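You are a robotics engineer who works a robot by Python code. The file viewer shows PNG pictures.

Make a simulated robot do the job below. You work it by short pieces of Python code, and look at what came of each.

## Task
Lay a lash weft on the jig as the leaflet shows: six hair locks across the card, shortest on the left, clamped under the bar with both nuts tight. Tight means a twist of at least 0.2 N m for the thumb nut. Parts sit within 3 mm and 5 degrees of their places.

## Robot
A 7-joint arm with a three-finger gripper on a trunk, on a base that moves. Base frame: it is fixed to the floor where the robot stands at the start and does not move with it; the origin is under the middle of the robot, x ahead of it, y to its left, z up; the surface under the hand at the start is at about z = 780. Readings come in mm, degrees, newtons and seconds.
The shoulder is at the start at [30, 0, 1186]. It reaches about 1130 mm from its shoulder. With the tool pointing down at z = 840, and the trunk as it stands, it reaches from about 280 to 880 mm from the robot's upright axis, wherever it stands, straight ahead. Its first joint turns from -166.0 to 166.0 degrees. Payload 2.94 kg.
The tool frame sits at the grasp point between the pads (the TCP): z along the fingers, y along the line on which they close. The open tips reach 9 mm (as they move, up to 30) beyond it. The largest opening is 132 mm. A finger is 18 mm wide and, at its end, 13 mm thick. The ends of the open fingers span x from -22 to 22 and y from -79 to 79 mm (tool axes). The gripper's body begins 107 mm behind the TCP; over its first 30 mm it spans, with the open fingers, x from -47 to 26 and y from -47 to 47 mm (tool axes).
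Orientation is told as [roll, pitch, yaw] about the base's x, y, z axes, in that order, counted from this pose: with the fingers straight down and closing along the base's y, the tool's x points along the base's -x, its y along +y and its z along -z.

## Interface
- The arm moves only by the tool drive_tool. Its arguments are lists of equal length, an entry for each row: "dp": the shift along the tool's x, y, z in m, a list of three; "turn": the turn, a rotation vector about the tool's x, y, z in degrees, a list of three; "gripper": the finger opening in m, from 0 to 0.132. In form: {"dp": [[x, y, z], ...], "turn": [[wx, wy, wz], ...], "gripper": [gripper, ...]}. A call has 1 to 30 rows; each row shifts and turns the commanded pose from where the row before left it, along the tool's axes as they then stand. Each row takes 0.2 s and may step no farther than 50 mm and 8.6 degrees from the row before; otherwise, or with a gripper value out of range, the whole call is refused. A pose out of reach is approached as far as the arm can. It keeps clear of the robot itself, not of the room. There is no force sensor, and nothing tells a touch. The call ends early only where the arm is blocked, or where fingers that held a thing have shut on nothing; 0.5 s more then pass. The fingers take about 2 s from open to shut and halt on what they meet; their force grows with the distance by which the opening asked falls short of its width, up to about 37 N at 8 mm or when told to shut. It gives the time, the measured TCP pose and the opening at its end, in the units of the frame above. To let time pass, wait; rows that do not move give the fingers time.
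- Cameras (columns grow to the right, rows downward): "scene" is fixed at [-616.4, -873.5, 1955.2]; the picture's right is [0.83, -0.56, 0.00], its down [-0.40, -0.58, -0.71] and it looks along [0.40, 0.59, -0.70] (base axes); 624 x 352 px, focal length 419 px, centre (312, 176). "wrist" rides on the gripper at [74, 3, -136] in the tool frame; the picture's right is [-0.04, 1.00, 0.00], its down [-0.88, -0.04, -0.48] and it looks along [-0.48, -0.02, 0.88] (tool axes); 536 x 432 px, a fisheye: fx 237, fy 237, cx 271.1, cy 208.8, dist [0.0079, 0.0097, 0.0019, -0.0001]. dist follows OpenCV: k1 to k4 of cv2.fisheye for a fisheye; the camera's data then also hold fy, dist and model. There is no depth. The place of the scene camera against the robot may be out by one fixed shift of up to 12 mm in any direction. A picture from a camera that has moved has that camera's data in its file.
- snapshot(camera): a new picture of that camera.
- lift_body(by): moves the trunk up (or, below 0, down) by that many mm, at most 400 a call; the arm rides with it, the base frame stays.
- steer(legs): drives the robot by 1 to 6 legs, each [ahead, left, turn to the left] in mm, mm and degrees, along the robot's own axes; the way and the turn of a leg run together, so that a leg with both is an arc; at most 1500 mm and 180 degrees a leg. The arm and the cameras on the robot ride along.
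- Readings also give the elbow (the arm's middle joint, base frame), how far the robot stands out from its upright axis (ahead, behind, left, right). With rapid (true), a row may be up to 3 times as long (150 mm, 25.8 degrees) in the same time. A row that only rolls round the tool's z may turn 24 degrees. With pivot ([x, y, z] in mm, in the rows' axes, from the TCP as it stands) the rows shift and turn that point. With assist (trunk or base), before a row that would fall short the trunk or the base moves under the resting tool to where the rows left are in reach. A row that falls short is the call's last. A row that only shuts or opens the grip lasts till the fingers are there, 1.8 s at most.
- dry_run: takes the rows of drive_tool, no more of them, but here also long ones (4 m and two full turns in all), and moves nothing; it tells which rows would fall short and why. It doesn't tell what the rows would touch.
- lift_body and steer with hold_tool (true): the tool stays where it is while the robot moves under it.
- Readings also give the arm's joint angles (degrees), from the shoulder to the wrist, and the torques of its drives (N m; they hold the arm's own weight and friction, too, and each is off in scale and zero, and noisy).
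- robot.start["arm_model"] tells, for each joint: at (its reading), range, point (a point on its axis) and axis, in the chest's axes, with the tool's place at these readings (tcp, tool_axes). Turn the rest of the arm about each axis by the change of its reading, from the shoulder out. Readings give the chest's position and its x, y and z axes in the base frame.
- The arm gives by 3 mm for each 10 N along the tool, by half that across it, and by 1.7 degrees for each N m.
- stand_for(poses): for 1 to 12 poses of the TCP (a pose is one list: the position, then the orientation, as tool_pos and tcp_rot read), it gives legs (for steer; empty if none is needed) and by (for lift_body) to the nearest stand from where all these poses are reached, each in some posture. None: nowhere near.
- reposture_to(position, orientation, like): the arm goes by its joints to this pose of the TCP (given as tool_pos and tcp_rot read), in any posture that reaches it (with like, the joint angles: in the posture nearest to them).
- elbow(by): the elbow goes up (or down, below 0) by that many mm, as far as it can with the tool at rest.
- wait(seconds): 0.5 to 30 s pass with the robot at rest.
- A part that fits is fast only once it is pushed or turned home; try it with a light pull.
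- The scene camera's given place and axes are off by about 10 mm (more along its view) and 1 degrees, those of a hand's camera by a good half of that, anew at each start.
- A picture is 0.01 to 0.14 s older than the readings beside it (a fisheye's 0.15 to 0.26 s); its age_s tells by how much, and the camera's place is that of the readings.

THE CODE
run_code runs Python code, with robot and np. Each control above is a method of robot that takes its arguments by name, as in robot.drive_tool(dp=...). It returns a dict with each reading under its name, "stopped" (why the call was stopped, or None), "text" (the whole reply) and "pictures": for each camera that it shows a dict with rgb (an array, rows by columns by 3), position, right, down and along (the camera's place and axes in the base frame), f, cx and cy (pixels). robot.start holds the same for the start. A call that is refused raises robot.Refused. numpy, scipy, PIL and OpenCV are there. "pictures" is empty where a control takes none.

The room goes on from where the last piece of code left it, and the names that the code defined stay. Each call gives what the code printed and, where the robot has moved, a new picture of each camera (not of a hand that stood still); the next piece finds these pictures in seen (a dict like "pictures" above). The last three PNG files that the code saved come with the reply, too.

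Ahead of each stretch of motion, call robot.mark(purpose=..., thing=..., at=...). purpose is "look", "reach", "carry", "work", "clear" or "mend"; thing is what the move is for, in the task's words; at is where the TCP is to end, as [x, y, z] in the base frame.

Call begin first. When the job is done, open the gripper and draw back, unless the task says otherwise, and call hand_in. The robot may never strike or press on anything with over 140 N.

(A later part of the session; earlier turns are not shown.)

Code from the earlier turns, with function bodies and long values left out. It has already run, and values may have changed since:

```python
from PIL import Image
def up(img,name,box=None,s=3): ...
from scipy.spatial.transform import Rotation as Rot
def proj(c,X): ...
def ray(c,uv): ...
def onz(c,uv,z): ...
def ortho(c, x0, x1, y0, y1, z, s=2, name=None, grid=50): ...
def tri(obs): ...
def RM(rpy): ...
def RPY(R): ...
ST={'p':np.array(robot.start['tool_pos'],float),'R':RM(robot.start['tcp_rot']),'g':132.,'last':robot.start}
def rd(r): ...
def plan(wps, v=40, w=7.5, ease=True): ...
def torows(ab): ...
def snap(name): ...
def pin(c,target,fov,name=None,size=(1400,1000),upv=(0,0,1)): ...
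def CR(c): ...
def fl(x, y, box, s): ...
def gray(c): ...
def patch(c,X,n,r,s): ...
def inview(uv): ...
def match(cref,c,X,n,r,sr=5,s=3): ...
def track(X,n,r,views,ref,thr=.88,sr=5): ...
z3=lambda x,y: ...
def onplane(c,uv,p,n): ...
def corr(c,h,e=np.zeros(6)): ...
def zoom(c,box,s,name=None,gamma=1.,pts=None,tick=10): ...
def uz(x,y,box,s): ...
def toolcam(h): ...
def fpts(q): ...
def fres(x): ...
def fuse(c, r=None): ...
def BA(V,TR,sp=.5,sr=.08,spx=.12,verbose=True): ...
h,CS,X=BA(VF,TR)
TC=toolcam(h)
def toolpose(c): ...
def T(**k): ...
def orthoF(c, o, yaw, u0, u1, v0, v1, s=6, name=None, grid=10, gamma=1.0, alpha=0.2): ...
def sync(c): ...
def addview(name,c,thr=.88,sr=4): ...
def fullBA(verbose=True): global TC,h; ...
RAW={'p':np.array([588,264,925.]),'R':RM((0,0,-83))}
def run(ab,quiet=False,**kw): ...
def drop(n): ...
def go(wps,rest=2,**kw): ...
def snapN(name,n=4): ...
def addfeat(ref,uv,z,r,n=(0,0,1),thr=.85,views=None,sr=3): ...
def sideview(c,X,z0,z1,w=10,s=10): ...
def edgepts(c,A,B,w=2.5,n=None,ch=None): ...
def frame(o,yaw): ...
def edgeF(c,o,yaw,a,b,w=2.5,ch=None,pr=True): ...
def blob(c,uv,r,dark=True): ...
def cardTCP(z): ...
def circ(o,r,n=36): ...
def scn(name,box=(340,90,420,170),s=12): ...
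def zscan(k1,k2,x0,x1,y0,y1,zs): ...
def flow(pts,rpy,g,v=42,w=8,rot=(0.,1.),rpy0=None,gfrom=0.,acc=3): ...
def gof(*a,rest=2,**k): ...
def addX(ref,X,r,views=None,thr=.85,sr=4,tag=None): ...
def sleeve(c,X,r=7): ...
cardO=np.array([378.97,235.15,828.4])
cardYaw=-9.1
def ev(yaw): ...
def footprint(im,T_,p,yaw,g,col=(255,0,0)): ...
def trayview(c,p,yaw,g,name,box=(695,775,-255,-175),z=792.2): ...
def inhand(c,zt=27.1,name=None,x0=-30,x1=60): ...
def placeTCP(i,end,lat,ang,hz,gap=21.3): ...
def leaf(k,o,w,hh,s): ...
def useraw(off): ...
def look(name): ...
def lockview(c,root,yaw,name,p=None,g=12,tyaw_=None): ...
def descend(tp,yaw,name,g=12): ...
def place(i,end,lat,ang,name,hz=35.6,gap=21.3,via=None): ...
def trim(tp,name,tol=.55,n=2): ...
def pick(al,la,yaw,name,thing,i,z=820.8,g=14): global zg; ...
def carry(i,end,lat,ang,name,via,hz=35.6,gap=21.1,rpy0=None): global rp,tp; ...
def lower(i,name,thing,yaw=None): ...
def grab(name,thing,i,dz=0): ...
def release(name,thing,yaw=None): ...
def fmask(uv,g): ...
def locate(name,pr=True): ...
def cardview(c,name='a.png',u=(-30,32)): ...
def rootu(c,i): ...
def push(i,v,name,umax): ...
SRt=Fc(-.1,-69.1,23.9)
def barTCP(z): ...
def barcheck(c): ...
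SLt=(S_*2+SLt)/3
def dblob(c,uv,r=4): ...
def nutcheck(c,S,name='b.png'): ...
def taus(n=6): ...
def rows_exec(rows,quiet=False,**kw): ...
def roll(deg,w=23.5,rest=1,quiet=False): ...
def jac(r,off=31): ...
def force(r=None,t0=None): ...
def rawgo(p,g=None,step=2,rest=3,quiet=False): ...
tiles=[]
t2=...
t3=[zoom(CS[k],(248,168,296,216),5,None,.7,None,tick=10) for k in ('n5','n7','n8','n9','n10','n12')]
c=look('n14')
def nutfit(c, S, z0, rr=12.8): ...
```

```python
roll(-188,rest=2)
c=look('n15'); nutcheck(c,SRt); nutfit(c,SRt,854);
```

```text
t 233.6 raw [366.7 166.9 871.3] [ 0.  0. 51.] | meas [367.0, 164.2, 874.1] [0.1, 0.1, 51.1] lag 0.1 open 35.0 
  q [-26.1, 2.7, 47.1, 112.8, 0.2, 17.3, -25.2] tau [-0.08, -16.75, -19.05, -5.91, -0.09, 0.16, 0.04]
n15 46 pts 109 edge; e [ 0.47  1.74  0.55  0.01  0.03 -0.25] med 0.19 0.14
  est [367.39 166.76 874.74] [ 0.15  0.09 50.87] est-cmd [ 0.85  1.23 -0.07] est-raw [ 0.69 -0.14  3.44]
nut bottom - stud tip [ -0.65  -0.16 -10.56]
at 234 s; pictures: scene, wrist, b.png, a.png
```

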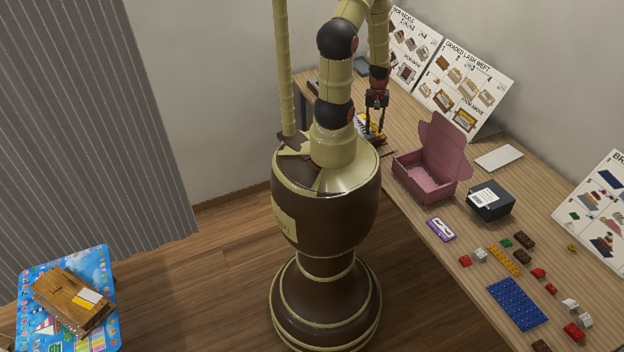

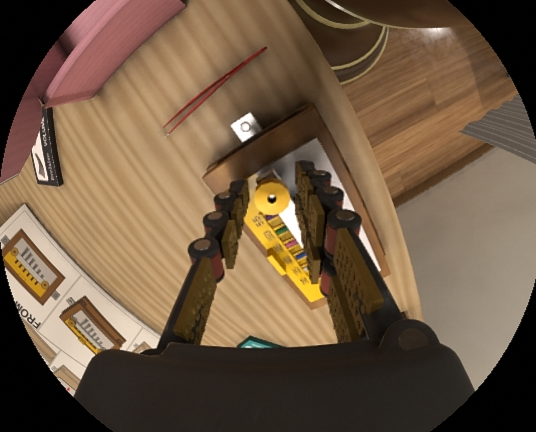

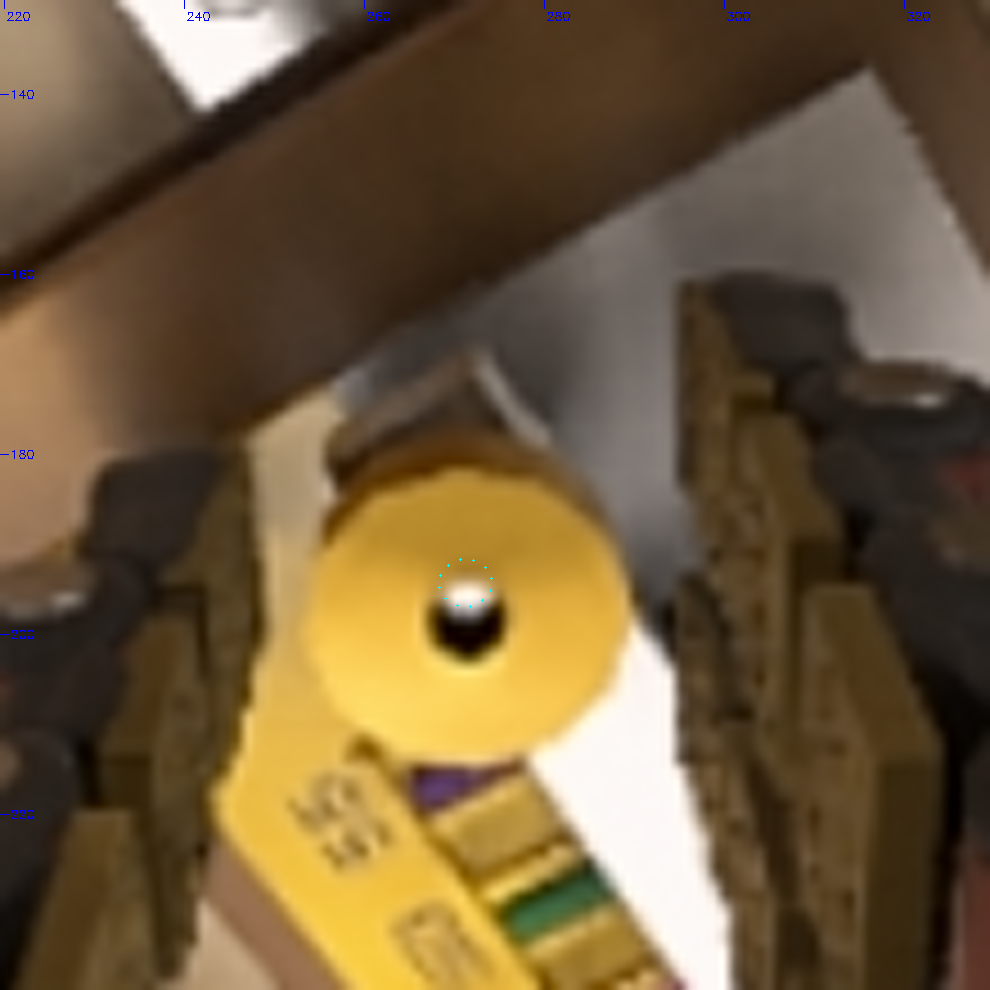

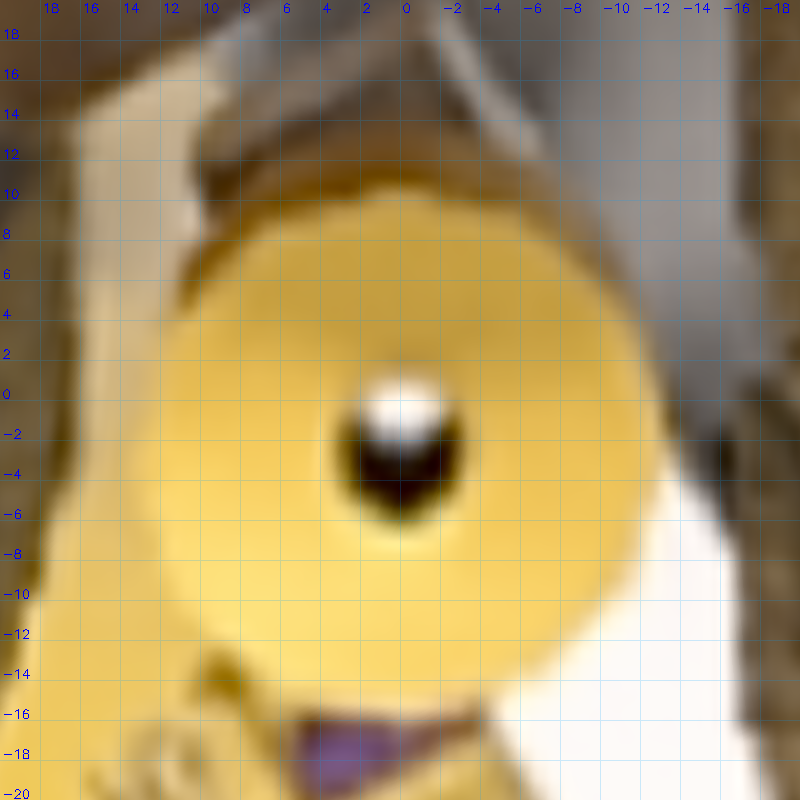

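```python
def rollmove(deg,draw,g=None,w=22,rest=1,quiet=False):
    n=max(1,int(np.ceil(abs(deg)/w))); R=RAW['R'].copy(); dp=[]
    for i in range(n):
        dp.append((R.T@np.array(draw,float)/n/1000).tolist()); R=R@Rot.from_rotvec([0,0,np.radians(deg/n)]).as_matrix()
    g=ST['g'] if g is None else g
    return rows_exec(dict(dp=dp+[[0,0,0]]*rest,turn=[[0,0,deg/n]]*n+[[0,0,0]]*rest,gripper=[g/1000]*(n+rest)),quiet,**(dict(rapid=True) if abs(deg/n)>8.5 else {}))
rollmove(-138,np.array([367.8,167.8,874.3])-RAW['p'],w=23.5,rest=1)
go([(ST['p'],None,16)],rest=2)
force(); c=look('n16'); nutcheck(c,SRt)
```

```text
t 235.2 raw [367.8 167.8 874.3] [   0.    0. -171.] | meas [369.0, 165.1, 875.9] [0.2, 0.0, -171.0] lag 0.0 open 35.0 
  q [-26.1, 3.3, 45.8, 113.5, -0.6, 17.2, -162.3] tau [-0.77, -17.46, -19.24, -5.97, 0.04, 0.23, 0.06]
t 237.0 cmd [368.5 167.7 877.7] [   0.    0. -171.] raw [367.8 167.8 874.3] [   0.    0. -171.] | meas [367.1, 166.9, 875.5] [0.1, 0.0, -171.0] open 24.1 
  q [-26.1, 3.4, 45.8, 113.4, -0.1, 17.2, -162.9] tau [2.23, -17.61, -19.72, -5.66, -0.58, 0.44, -0.04] chest [3.6, 4.6, 1188.5]
  force on nut [-2.1  6.2 -1. ] twist -0.02
n16 0 pts 191 edge; e [ 0.4   0.75  0.19 -0.02  0.1  -0.01] med None 0.12
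  est [367.9  167.53 875.61] [   0.09   -0.1  -170.99] est-cmd [-0.59 -0.13 -2.14] est-raw [ 0.1  -0.27  1.31]
nut bottom - stud tip [-0.08  0.53 -9.69]
at 237 s; pictures: scene, wrist, b.png
```

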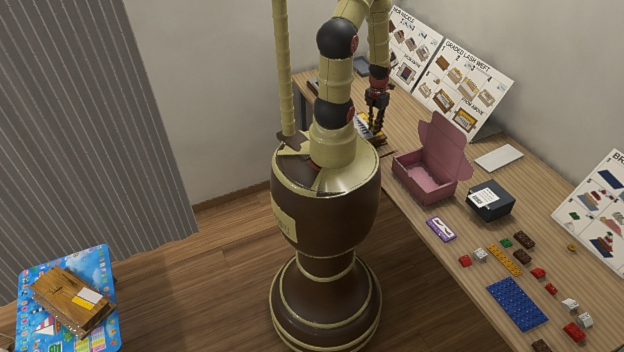

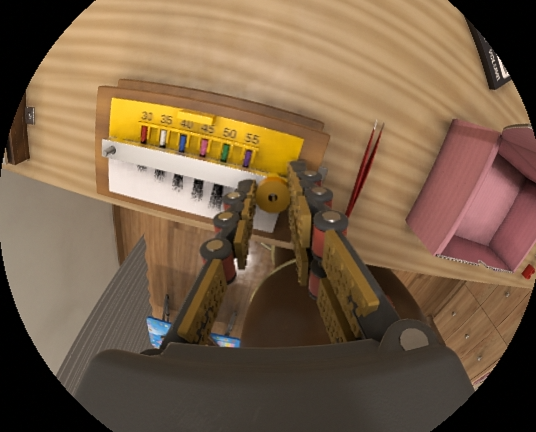

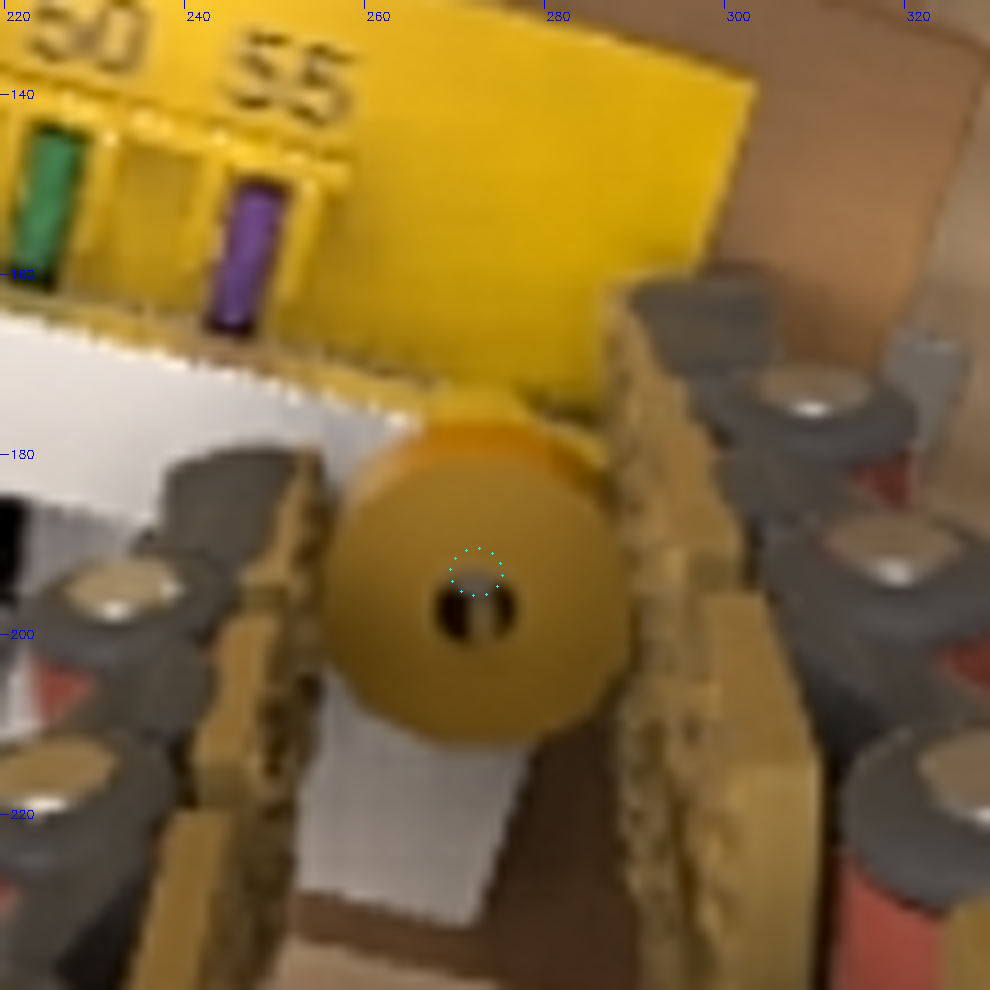

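```python
rawgo([367.7,168.1,872.8],g=20.5,rest=1); force()
def screw(total,step=60,w=20,lim=.13):
    done=0
    while done<total-1:
        d=min(step,total-done); r=roll(d,w=w,rest=0,quiet=True); done+=d
        lag=(r['tcp_rot'][2]-RPY(RAW['R'])[2]+180)%360-180
        print(r['time'],done,'q7',r['joint angles'][6],'pos',r['tool_pos'],'lag %.1f'%lag,'open',r['opening'],'tau7',r['joint torques'][6],end=''); F=force(r)
        if abs(r['joint torques'][6])>lim: break
    return done
screw(180,step=90,w=18)
c=look('n17'); nutcheck(c,SRt)
```

```text
t 237.7 cmd [367.8 167.8 874.1] [   0.    0. -171.] raw [367.7 168.1 872.8] [   0.    0. -171.] | meas [367.0, 166.7, 875.6] [-0.2, 0.2, -171.0] open 24.1 
  q [-25.9, 3.2, 45.9, 113.6, 0.9, 16.8, -164.0] tau [2.16, -17.97, -19.58, -5.59, -0.54, 0.26, -0.01] chest [3.6, 4.4, 1188.5]
  force on nut [-2.3  6.  -0.3] twist 0.00
239.2 90 q7 -71.8 pos [368.2, 165.8, 873.7] lag -0.2 open 24.1 tau7 -0.03  force on nut [ 2.4 -2.7 -0.7] twist -0.05
240.8 180 q7 18.3 pos [366.2, 166.2, 874.9] lag -0.3 open 24.1 tau7 0.13  force on nut [-0.5  0.1 -0.4] twist 0.06
n17 4 pts 186 edge; e [ 2.06  0.85 -0.74 -0.18 -0.05  0.09] med 0.84 0.13
  est [367.81 166.93 874.53] [-0.26 -0.39  8.81] est-cmd [ 0.   -0.9   0.42] est-raw [ 0.11 -1.17  1.73]
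nut bottom - stud tip [  0.11  -0.12 -10.77]
at 241 s; pictures: scene, wrist, b.png
```

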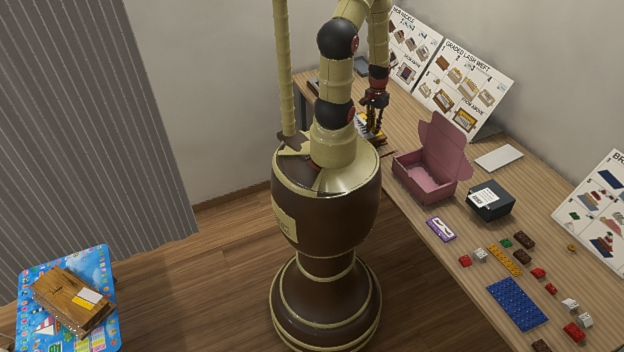

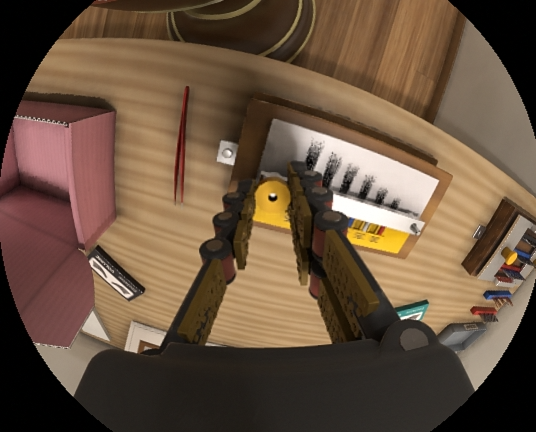

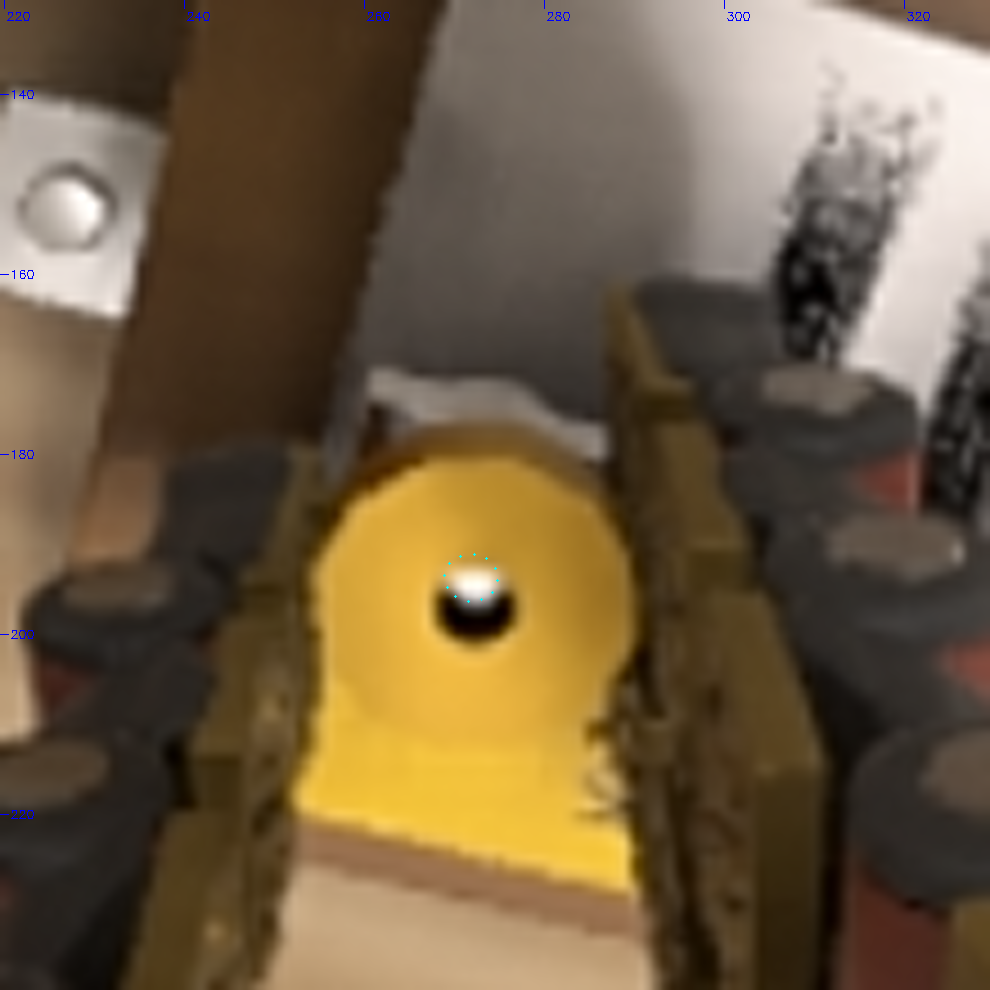

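```python
r=rollmove(72,[0,0,-1.5],w=18,rest=0); force()
if abs(r['joint torques'][6])<.16:
    r=rollmove(72,[0,0,-0.4],w=18,rest=1); force()
c=look('n18'); nutcheck(c,SRt)
```

```text
t 242.0 raw [367.7 168.1 871.3] [  0.   0. -63.] | meas [365.6, 167.2, 873.5] [0.1, -0.1, -63.3] lag -0.3 open 24.1 
  q [-26.3, 2.9, 46.6, 113.2, -0.2, 17.1, 89.6] tau [0.24, -17.26, -18.65, -5.07, -0.22, 0.12, -0.04]
  force on nut [-0.6  1.6  3.1] twist -0.04
t 243.3 raw [367.7 168.1 870.9] [   0.    0. -135.] | meas [367.2, 167.9, 874.1] [0.1, 0.1, -135.1] lag -0.1 open 24.1 
  q [-26.3, 2.8, 46.8, 113.0, -0.1, 17.1, 161.5] tau [-0.78, -16.89, -17.94, -4.31, 0.06, 0.58, -0.1]
  force on nut [ 2.  -0.5  2.5] twist -0.08
n18 7 pts 212 edge; e [ 0.63 -0.89  0.85  0.03  0.01  0.06] med 0.22 0.07
  est [367.57 167.23 874.97] [   0.08    0.11 -135.08] est-cmd [-0.23  0.3   2.34] est-raw [-0.13 -0.87  4.07]
nut bottom - stud tip [ -0.29   0.31 -10.33]
at 243 s; pictures: scene, wrist, b.png
```

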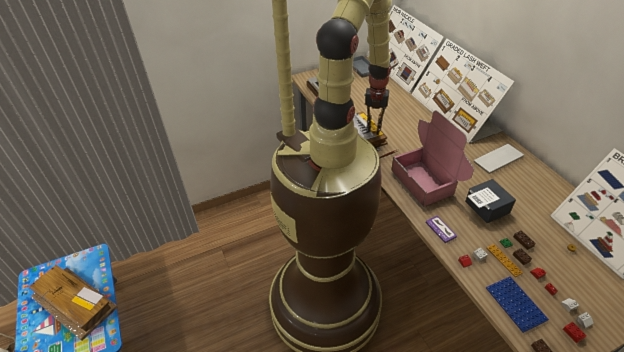

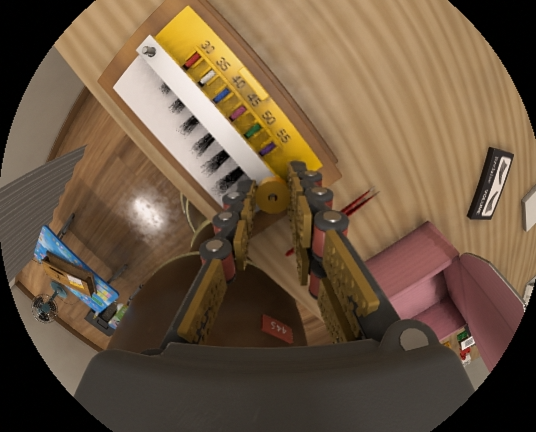

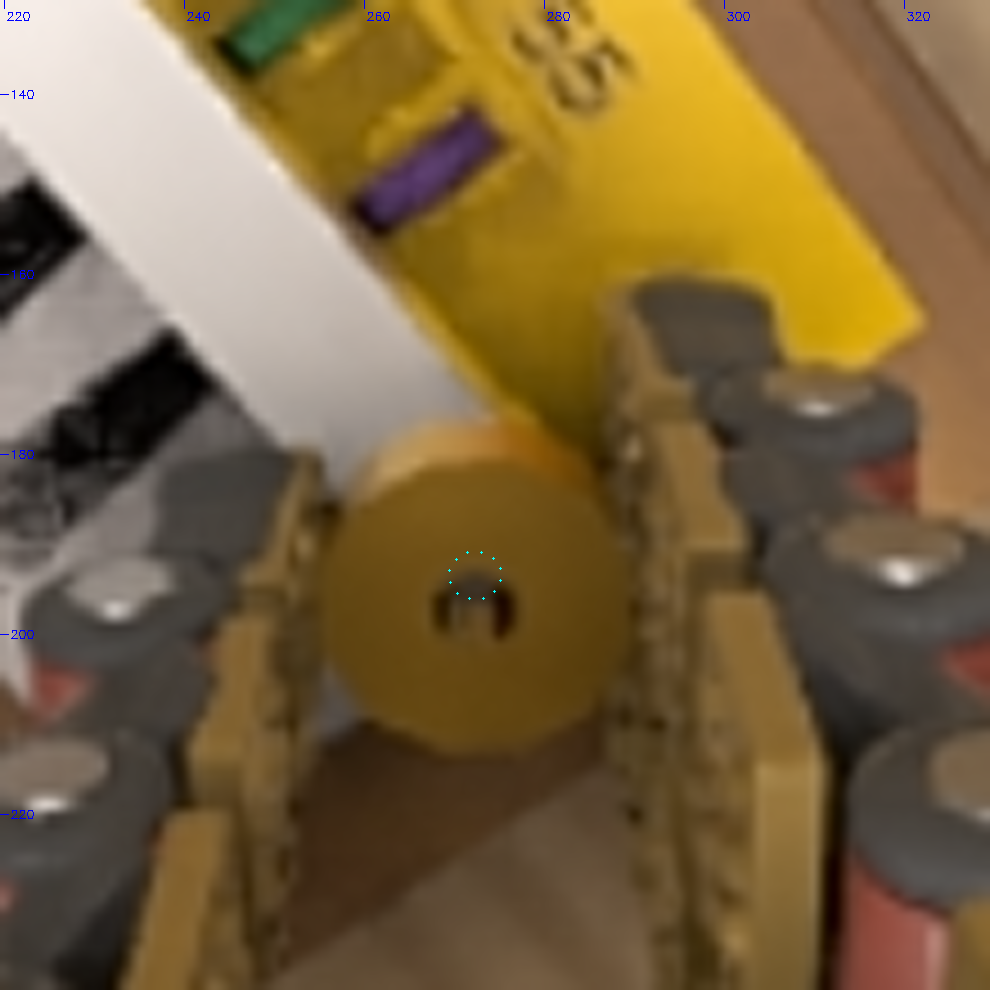

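```python
rawgo([367.7,168.1,874.2],step=1.7,rest=2); force()
c=look('n19'); nutfit(c,SRt,854);
```

```text
t 244.2 cmd [367.6 167.2 878.3] [   0.    0. -135.] raw [367.7 168.1 874.2] [   0.    0. -135.] | meas [367.2, 167.9, 874.2] [0.1, 0.1, -135.1] open 24.1 
  q [-26.4, 2.6, 46.9, 113.2, -0.2, 17.0, 161.7] tau [-0.87, -18.95, -19.56, -3.7, 0.1, 1.35, -0.01] chest [4.8, 3.1, 1189.3]
  force on nut [ 4.5  0.6 -5.7] twist -0.01
n19 7 pts 212 edge; e [ 0.6  -0.85  0.75  0.01 -0.01 -0.02] med 0.26 0.07
  est [367.54 167.29 874.95] [   0.12    0.13 -135.15] est-cmd [-0.04  0.06 -3.32] est-raw [-0.16 -0.81  0.75]
at 244 s; pictures: scene, wrist, a.png
```

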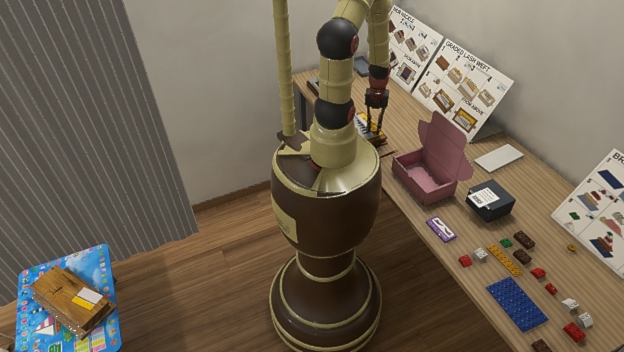

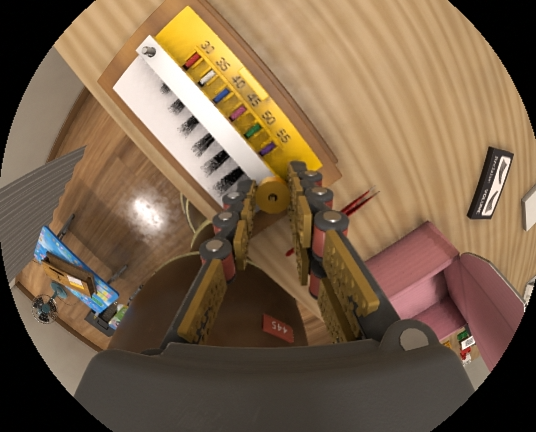

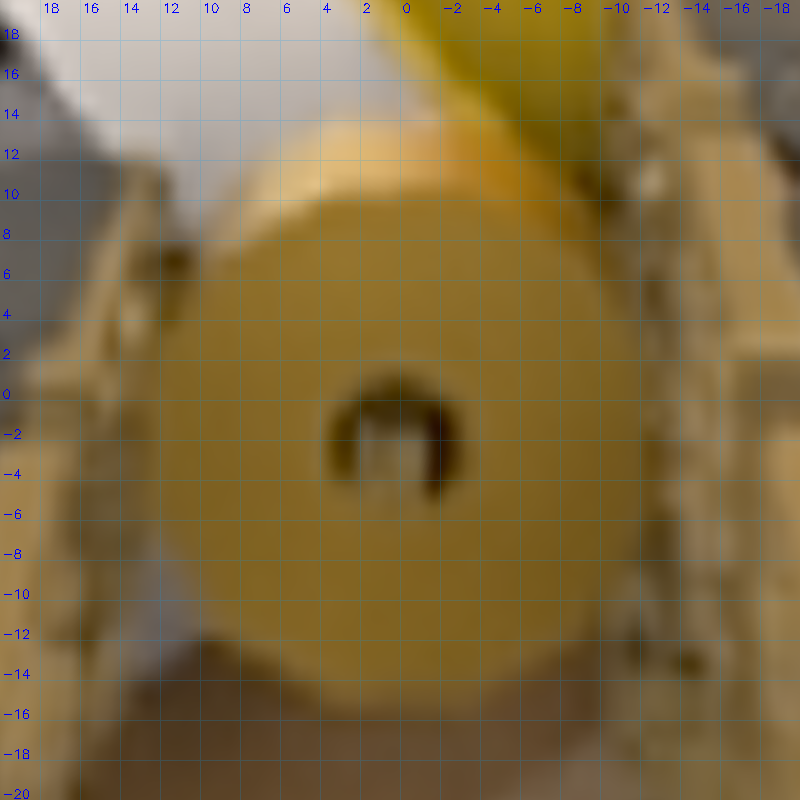

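```python
def regrip(rawp,g=20.5,op=33):
    go([(ST['p'],None,op)],rest=0,quiet=True)
    q7=ST['last']['joint angles'][6]
    rollmove(-(q7+165),np.array(rawp)-RAW['p'],w=23.8,rest=0,quiet=True)
    go([(ST['p'],None,g)],rest=0); force()
regrip([367.6,168.0,873.6])
def screw2(total,step=82.5,dz=-1.5,lim=.15,w=21):
    done=0
    while done<total-1:
        d=min(step,total-done); r=rollmove(d,[0,0,dz*d/360],w=w,rest=0,quiet=True); done+=d
        lag=(r['tcp_rot'][2]-RPY(RAW['R'])[2]+180)%360-180
        print(r['time'],done,'q7',r['joint angles'][6],'pos',r['tool_pos'],'lag %.1f'%lag,'open',r['opening'],'tau7',r['joint torques'][6],end=''); F=force(r)
        if r['joint torques'][6]>lim: break
    return done
screw2(330)
c=look('n20'); nutfit(c,SRt,854);
```

```text
t 249.5 cmd [367.4 167.2 874.3] [   0.     0.  -168.3] raw [367.6 168.  873.6] [   0.     0.  -168.3] | meas [365.1, 166.9, 876.5] [0.0, -0.1, -168.1] open 24.5 
  q [-26.2, 3.3, 45.5, 113.8, 0.1, 17.1, -165.7] tau [1.15, -17.59, -18.99, -5.13, -0.31, 0.31, -0.01] chest [3.5, 3.8, 1188.7]
  force on nut [-1.   3.6  1.2] twist 0.00
250.8 82.5 q7 -83.3 pos [367.6, 166.5, 875.6] lag 0.0 open 24.5 tau7 0.01  force on nut [0.4 2.6 2.5] twist 0.03
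251.9 165.0 q7 0.5 pos [367.6, 166.2, 875.9] lag -0.3 open 24.5 tau7 0.03  force on nut [ 5.3 -3.   2.2] twist -0.00
253.1 247.5 q7 82.7 pos [366.5, 166.4, 874.9] lag -0.1 open 24.5 tau7 0.0  force on nut [-0.3  0.1  2.8] twist 0.01
254.3 330.0 q7 164.6 pos [366.7, 166.3, 876.3] lag -0.1 open 24.5 tau7 -0.02  force on nut [-0.4  2.7  3.2] twist -0.03
n20 0 pts 209 edge; e [-1.06 -0.53  2.17  0.11  0.01  0.57] med None 0.77
  est [365.57 166.25 878.55] [  -0.05    0.06 -137.83] est-cmd [-1.87 -0.94  5.57] est-raw [-2.03 -1.75  6.32]
at 254 s; pictures: scene, wrist, a.png
```

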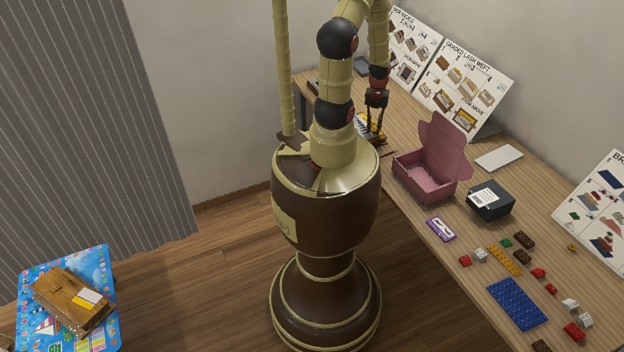

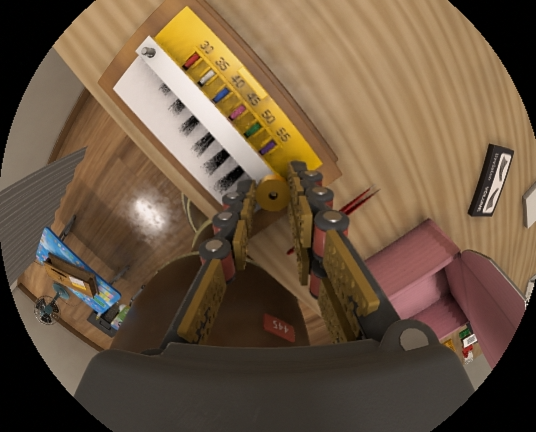

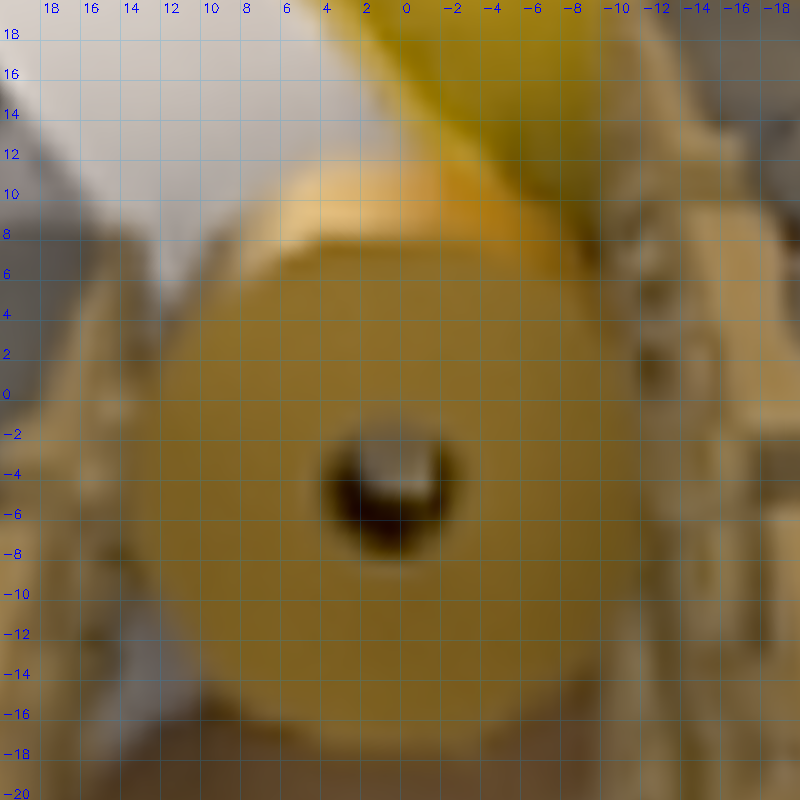

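```python
regrip([367.4,168.2,872.6])
screw2(330,dz=-1.2)
r=roll(0.001,rest=1); force()
c=look('n21'); nutfit(c,SRt,854);
```

```text
t 259.4 cmd [365.4 166.4 878.9] [   0.     0.  -168.5] raw [367.4 168.2 872.6] [   0.     0.  -168.5] | meas [368.2, 166.5, 875.3] [-0.1, 0.1, -168.4] open 24.9 
  q [-26.0, 4.2, 44.7, 114.3, 0.4, 16.6, -166.0] tau [0.7, -18.35, -19.23, -4.88, -0.29, 0.54, 0.06] chest [4.2, 2.9, 1188.2]
  force on nut [ 0.   3.5 -1.1] twist 0.04
260.8 82.5 q7 -82.6 pos [367.8, 166.0, 875.0] lag -0.3 open 24.5 tau7 -0.04  force on nut [0.6 3.2 0.5] twist -0.01
261.9 165.0 q7 -1.4 pos [366.2, 165.2, 873.8] lag 0.0 open 24.5 tau7 -0.01  force on nut [-0.4  2.8  1.6] twist -0.00
263.2 247.5 q7 81.8 pos [365.9, 165.7, 873.4] lag -0.1 open 24.5 tau7 0.01  force on nut [-1.3  0.5  2.7] twist -0.03
264.3 330.0 q7 163.4 pos [366.9, 167.5, 875.2] lag 0.0 open 24.5 tau7 0.01  force on nut [-2.5  4.8 -0.3] twist 0.03
t 264.8 raw [367.4 168.2 871.5] [   0.     0.  -138.5] | meas [366.9, 167.5, 875.2] [-0.2, 0.1, -138.5] lag 0.0 open 24.5 
  q [-25.9, 3.5, 45.0, 114.2, 1.0, 17.2, 163.4] tau [1.62, -17.85, -19.69, -5.97, -0.59, 0.19, -0.01]
  force on nut [-2.4  5.3 -0.2] twist -0.03
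n21 6 pts 209 edge; e [ 0.72 -0.28 -0.74 -0.03 -0.04 -0.01] med 0.13 0.07
  est [367.16 166.76 874.28] [  -0.2     0.04 -138.47] est-cmd [ 1.79  0.31 -3.55] est-raw [-0.24 -1.44  2.78]
at 265 s; pictures: scene, wrist, a.png
```

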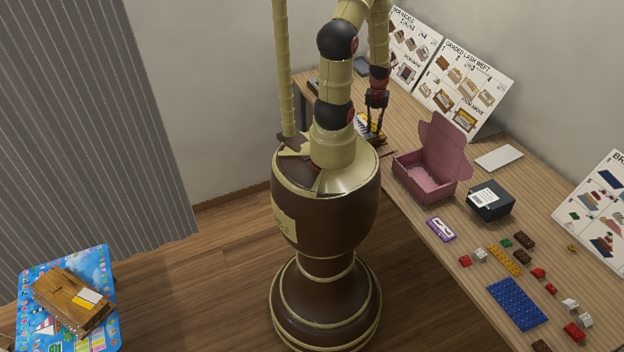

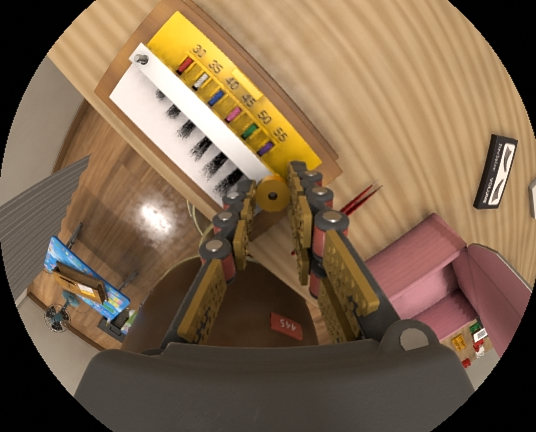

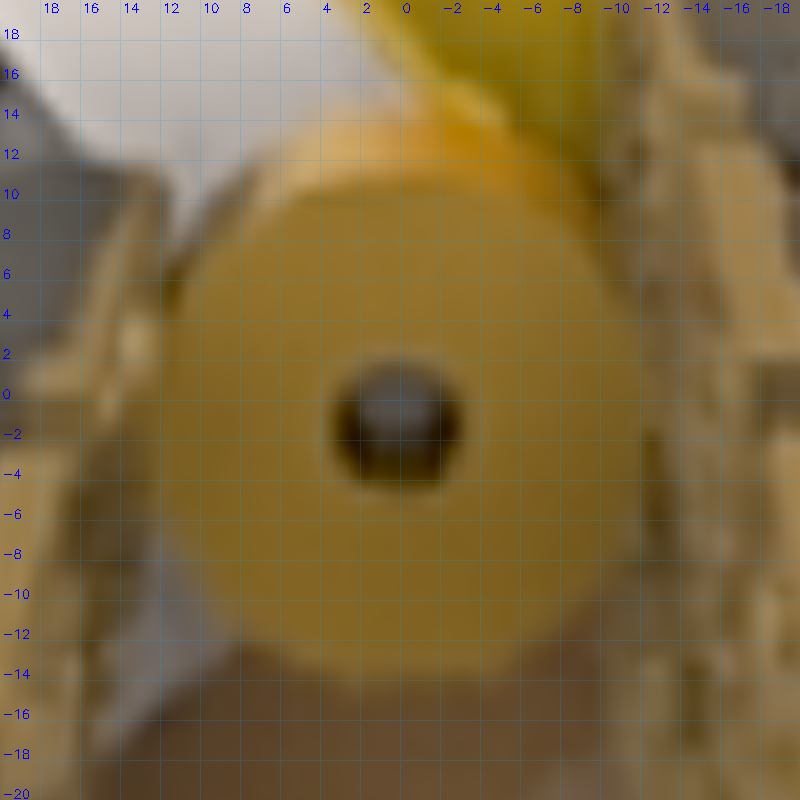

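```python
def screw2(total,step=82.5,dz=-1.0,lim=.15,w=21):
    done=0
    while done<total-1:
        d=min(step,total-done); r=rollmove(d,[0,0,dz*d/360],w=w,rest=2 if done+d>=total-1 else 0,quiet=True); done+=d
        lag=(r['tcp_rot'][2]-RPY(RAW['R'])[2]+180)%360-180
        print(r['time'],done,'q7',r['joint angles'][6],'pos',r['tool_pos'],'lag %.1f'%lag,'open',r['opening'],'tau7',r['joint torques'][6],end=''); F=force(r)
        if r['joint torques'][6]>lim: break
    return done
regrip([367.3,168.6,872.6])
screw2(330)
c=look('n22'); nutfit(c,SRt,854);
```

```text
t 270.6 cmd [367.1 167.2 875.4] [   0.    0. -168.] raw [367.3 168.6 872.6] [   0.    0. -168.] | meas [366.8, 166.2, 875.2] [0.1, 0.3, -168.1] open 24.4 
  q [-26.3, 3.7, 44.1, 115.0, -0.5, 16.7, -165.1] tau [-0.93, -17.01, -18.4, -5.41, 0.04, 0.15, -0.02] chest [4.1, 1.6, 1186.1]
  force on nut [ 0.6 -1.1  3.3] twist -0.03
271.9 82.5 q7 -81.8 pos [366.8, 166.2, 874.8] lag -0.3 open 24.1 tau7 0.03  force on nut [ 1.8 -3.2  3.3] twist 0.04
273.0 165.0 q7 0.0 pos [366.8, 167.1, 875.5] lag 0.1 open 24.1 tau7 -0.03  force on nut [-0.1  1.8  3.7] twist -0.03
274.3 247.5 q7 82.0 pos [366.9, 167.1, 875.2] lag 0.0 open 24.1 tau7 0.01  force on nut [-2.3  1.3  6.2] twist 0.02
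275.5 330.0 q7 164.7 pos [367.3, 165.7, 874.3] lag 0.1 open 24.1 tau7 0.04  force on nut [-0.2 -3.6  5. ] twist -0.01
n22 7 pts 211 edge; e [ 0.22  0.73  0.9   0.05 -0.04  0.39] med 0.2 0.09
  est [367.37 166.45 875.28] [   0.11    0.09 -137.52] est-cmd [ 0.31 -0.71  0.82] est-raw [ 0.07 -2.15  3.6 ]
at 276 s; pictures: scene, wrist, a.png
```

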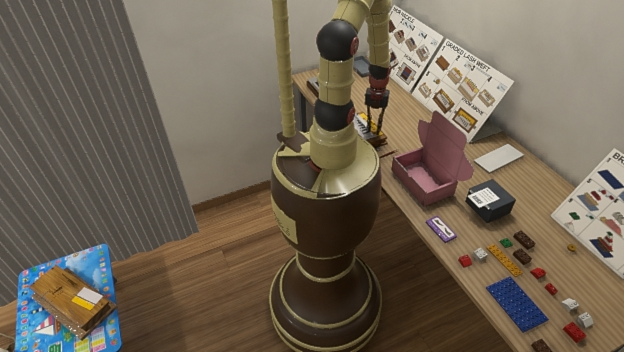

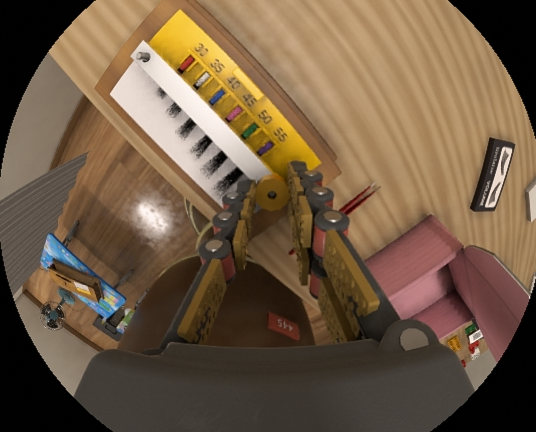

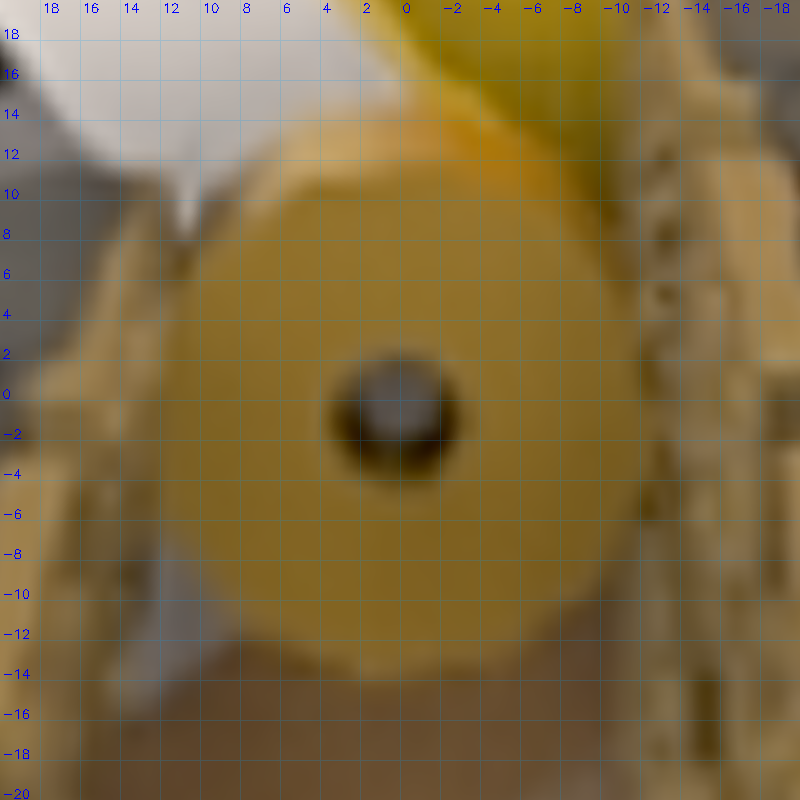

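```python
def cmpbar(*ks,z=13):
    Image.fromarray(np.vstack([orthoF(CS[k],cardO+[0,0,z],cardYaw,-22,34,-90,90,7,None,gamma=1,grid=5) for k in ks])).save('b.png')
regrip([367.2,168.3,872.6])
screw2(330)
c=look('n23'); nutfit(c,SRt,854); cmpbar('n12','n22','n23')
```

```text
t 280.8 cmd [367.3 166.2 876.2] [   0.     0.  -168.2] raw [367.2 168.3 872.6] [   0.     0.  -168.2] | meas [366.5, 166.5, 873.8] [-0.1, 0.1, -168.0] open 24.4 
  q [-26.1, 3.8, 44.5, 114.4, 0.4, 16.9, -166.2] tau [0.8, -18.13, -19.09, -4.84, -0.2, 0.63, -0.02] chest [4.2, 3.6, 1184.8]
  force on nut [ 0.5  3.1 -1.1] twist -0.00
282.0 82.5 q7 -82.3 pos [368.8, 165.2, 873.8] lag 0.1 open 24.4 tau7 0.06  force on nut [ 3.7 -0.  -1.8] twist 0.05
283.2 165.0 q7 -1.0 pos [366.5, 166.1, 872.9] lag 0.9 open 24.4 tau7 0.13  force on nut [-2.5 -1.3  0.3] twist 0.14
284.8 247.5 q7 82.0 pos [366.5, 166.6, 873.3] lag 0.2 open 24.4 tau7 -0.02  force on nut [-3.3  0.7  0.5] twist 0.01
286.0 330.0 q7 163.6 pos [367.0, 167.9, 874.4] lag 0.5 open 24.4 tau7 -0.01  force on nut [-4.7 -0.2  3.5] twist 0.03
n23 7 pts 211 edge; e [-0.61  0.4   0.38  0.06 -0.01  0.48] med 0.2 0.09
  est [366.8  167.07 874.59] [  -0.05    0.12 -137.25] est-cmd [-0.46  0.92 -0.69] est-raw [-0.4  -1.23  2.91]
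at 286 s; pictures: scene, wrist, a.png, b.png
```

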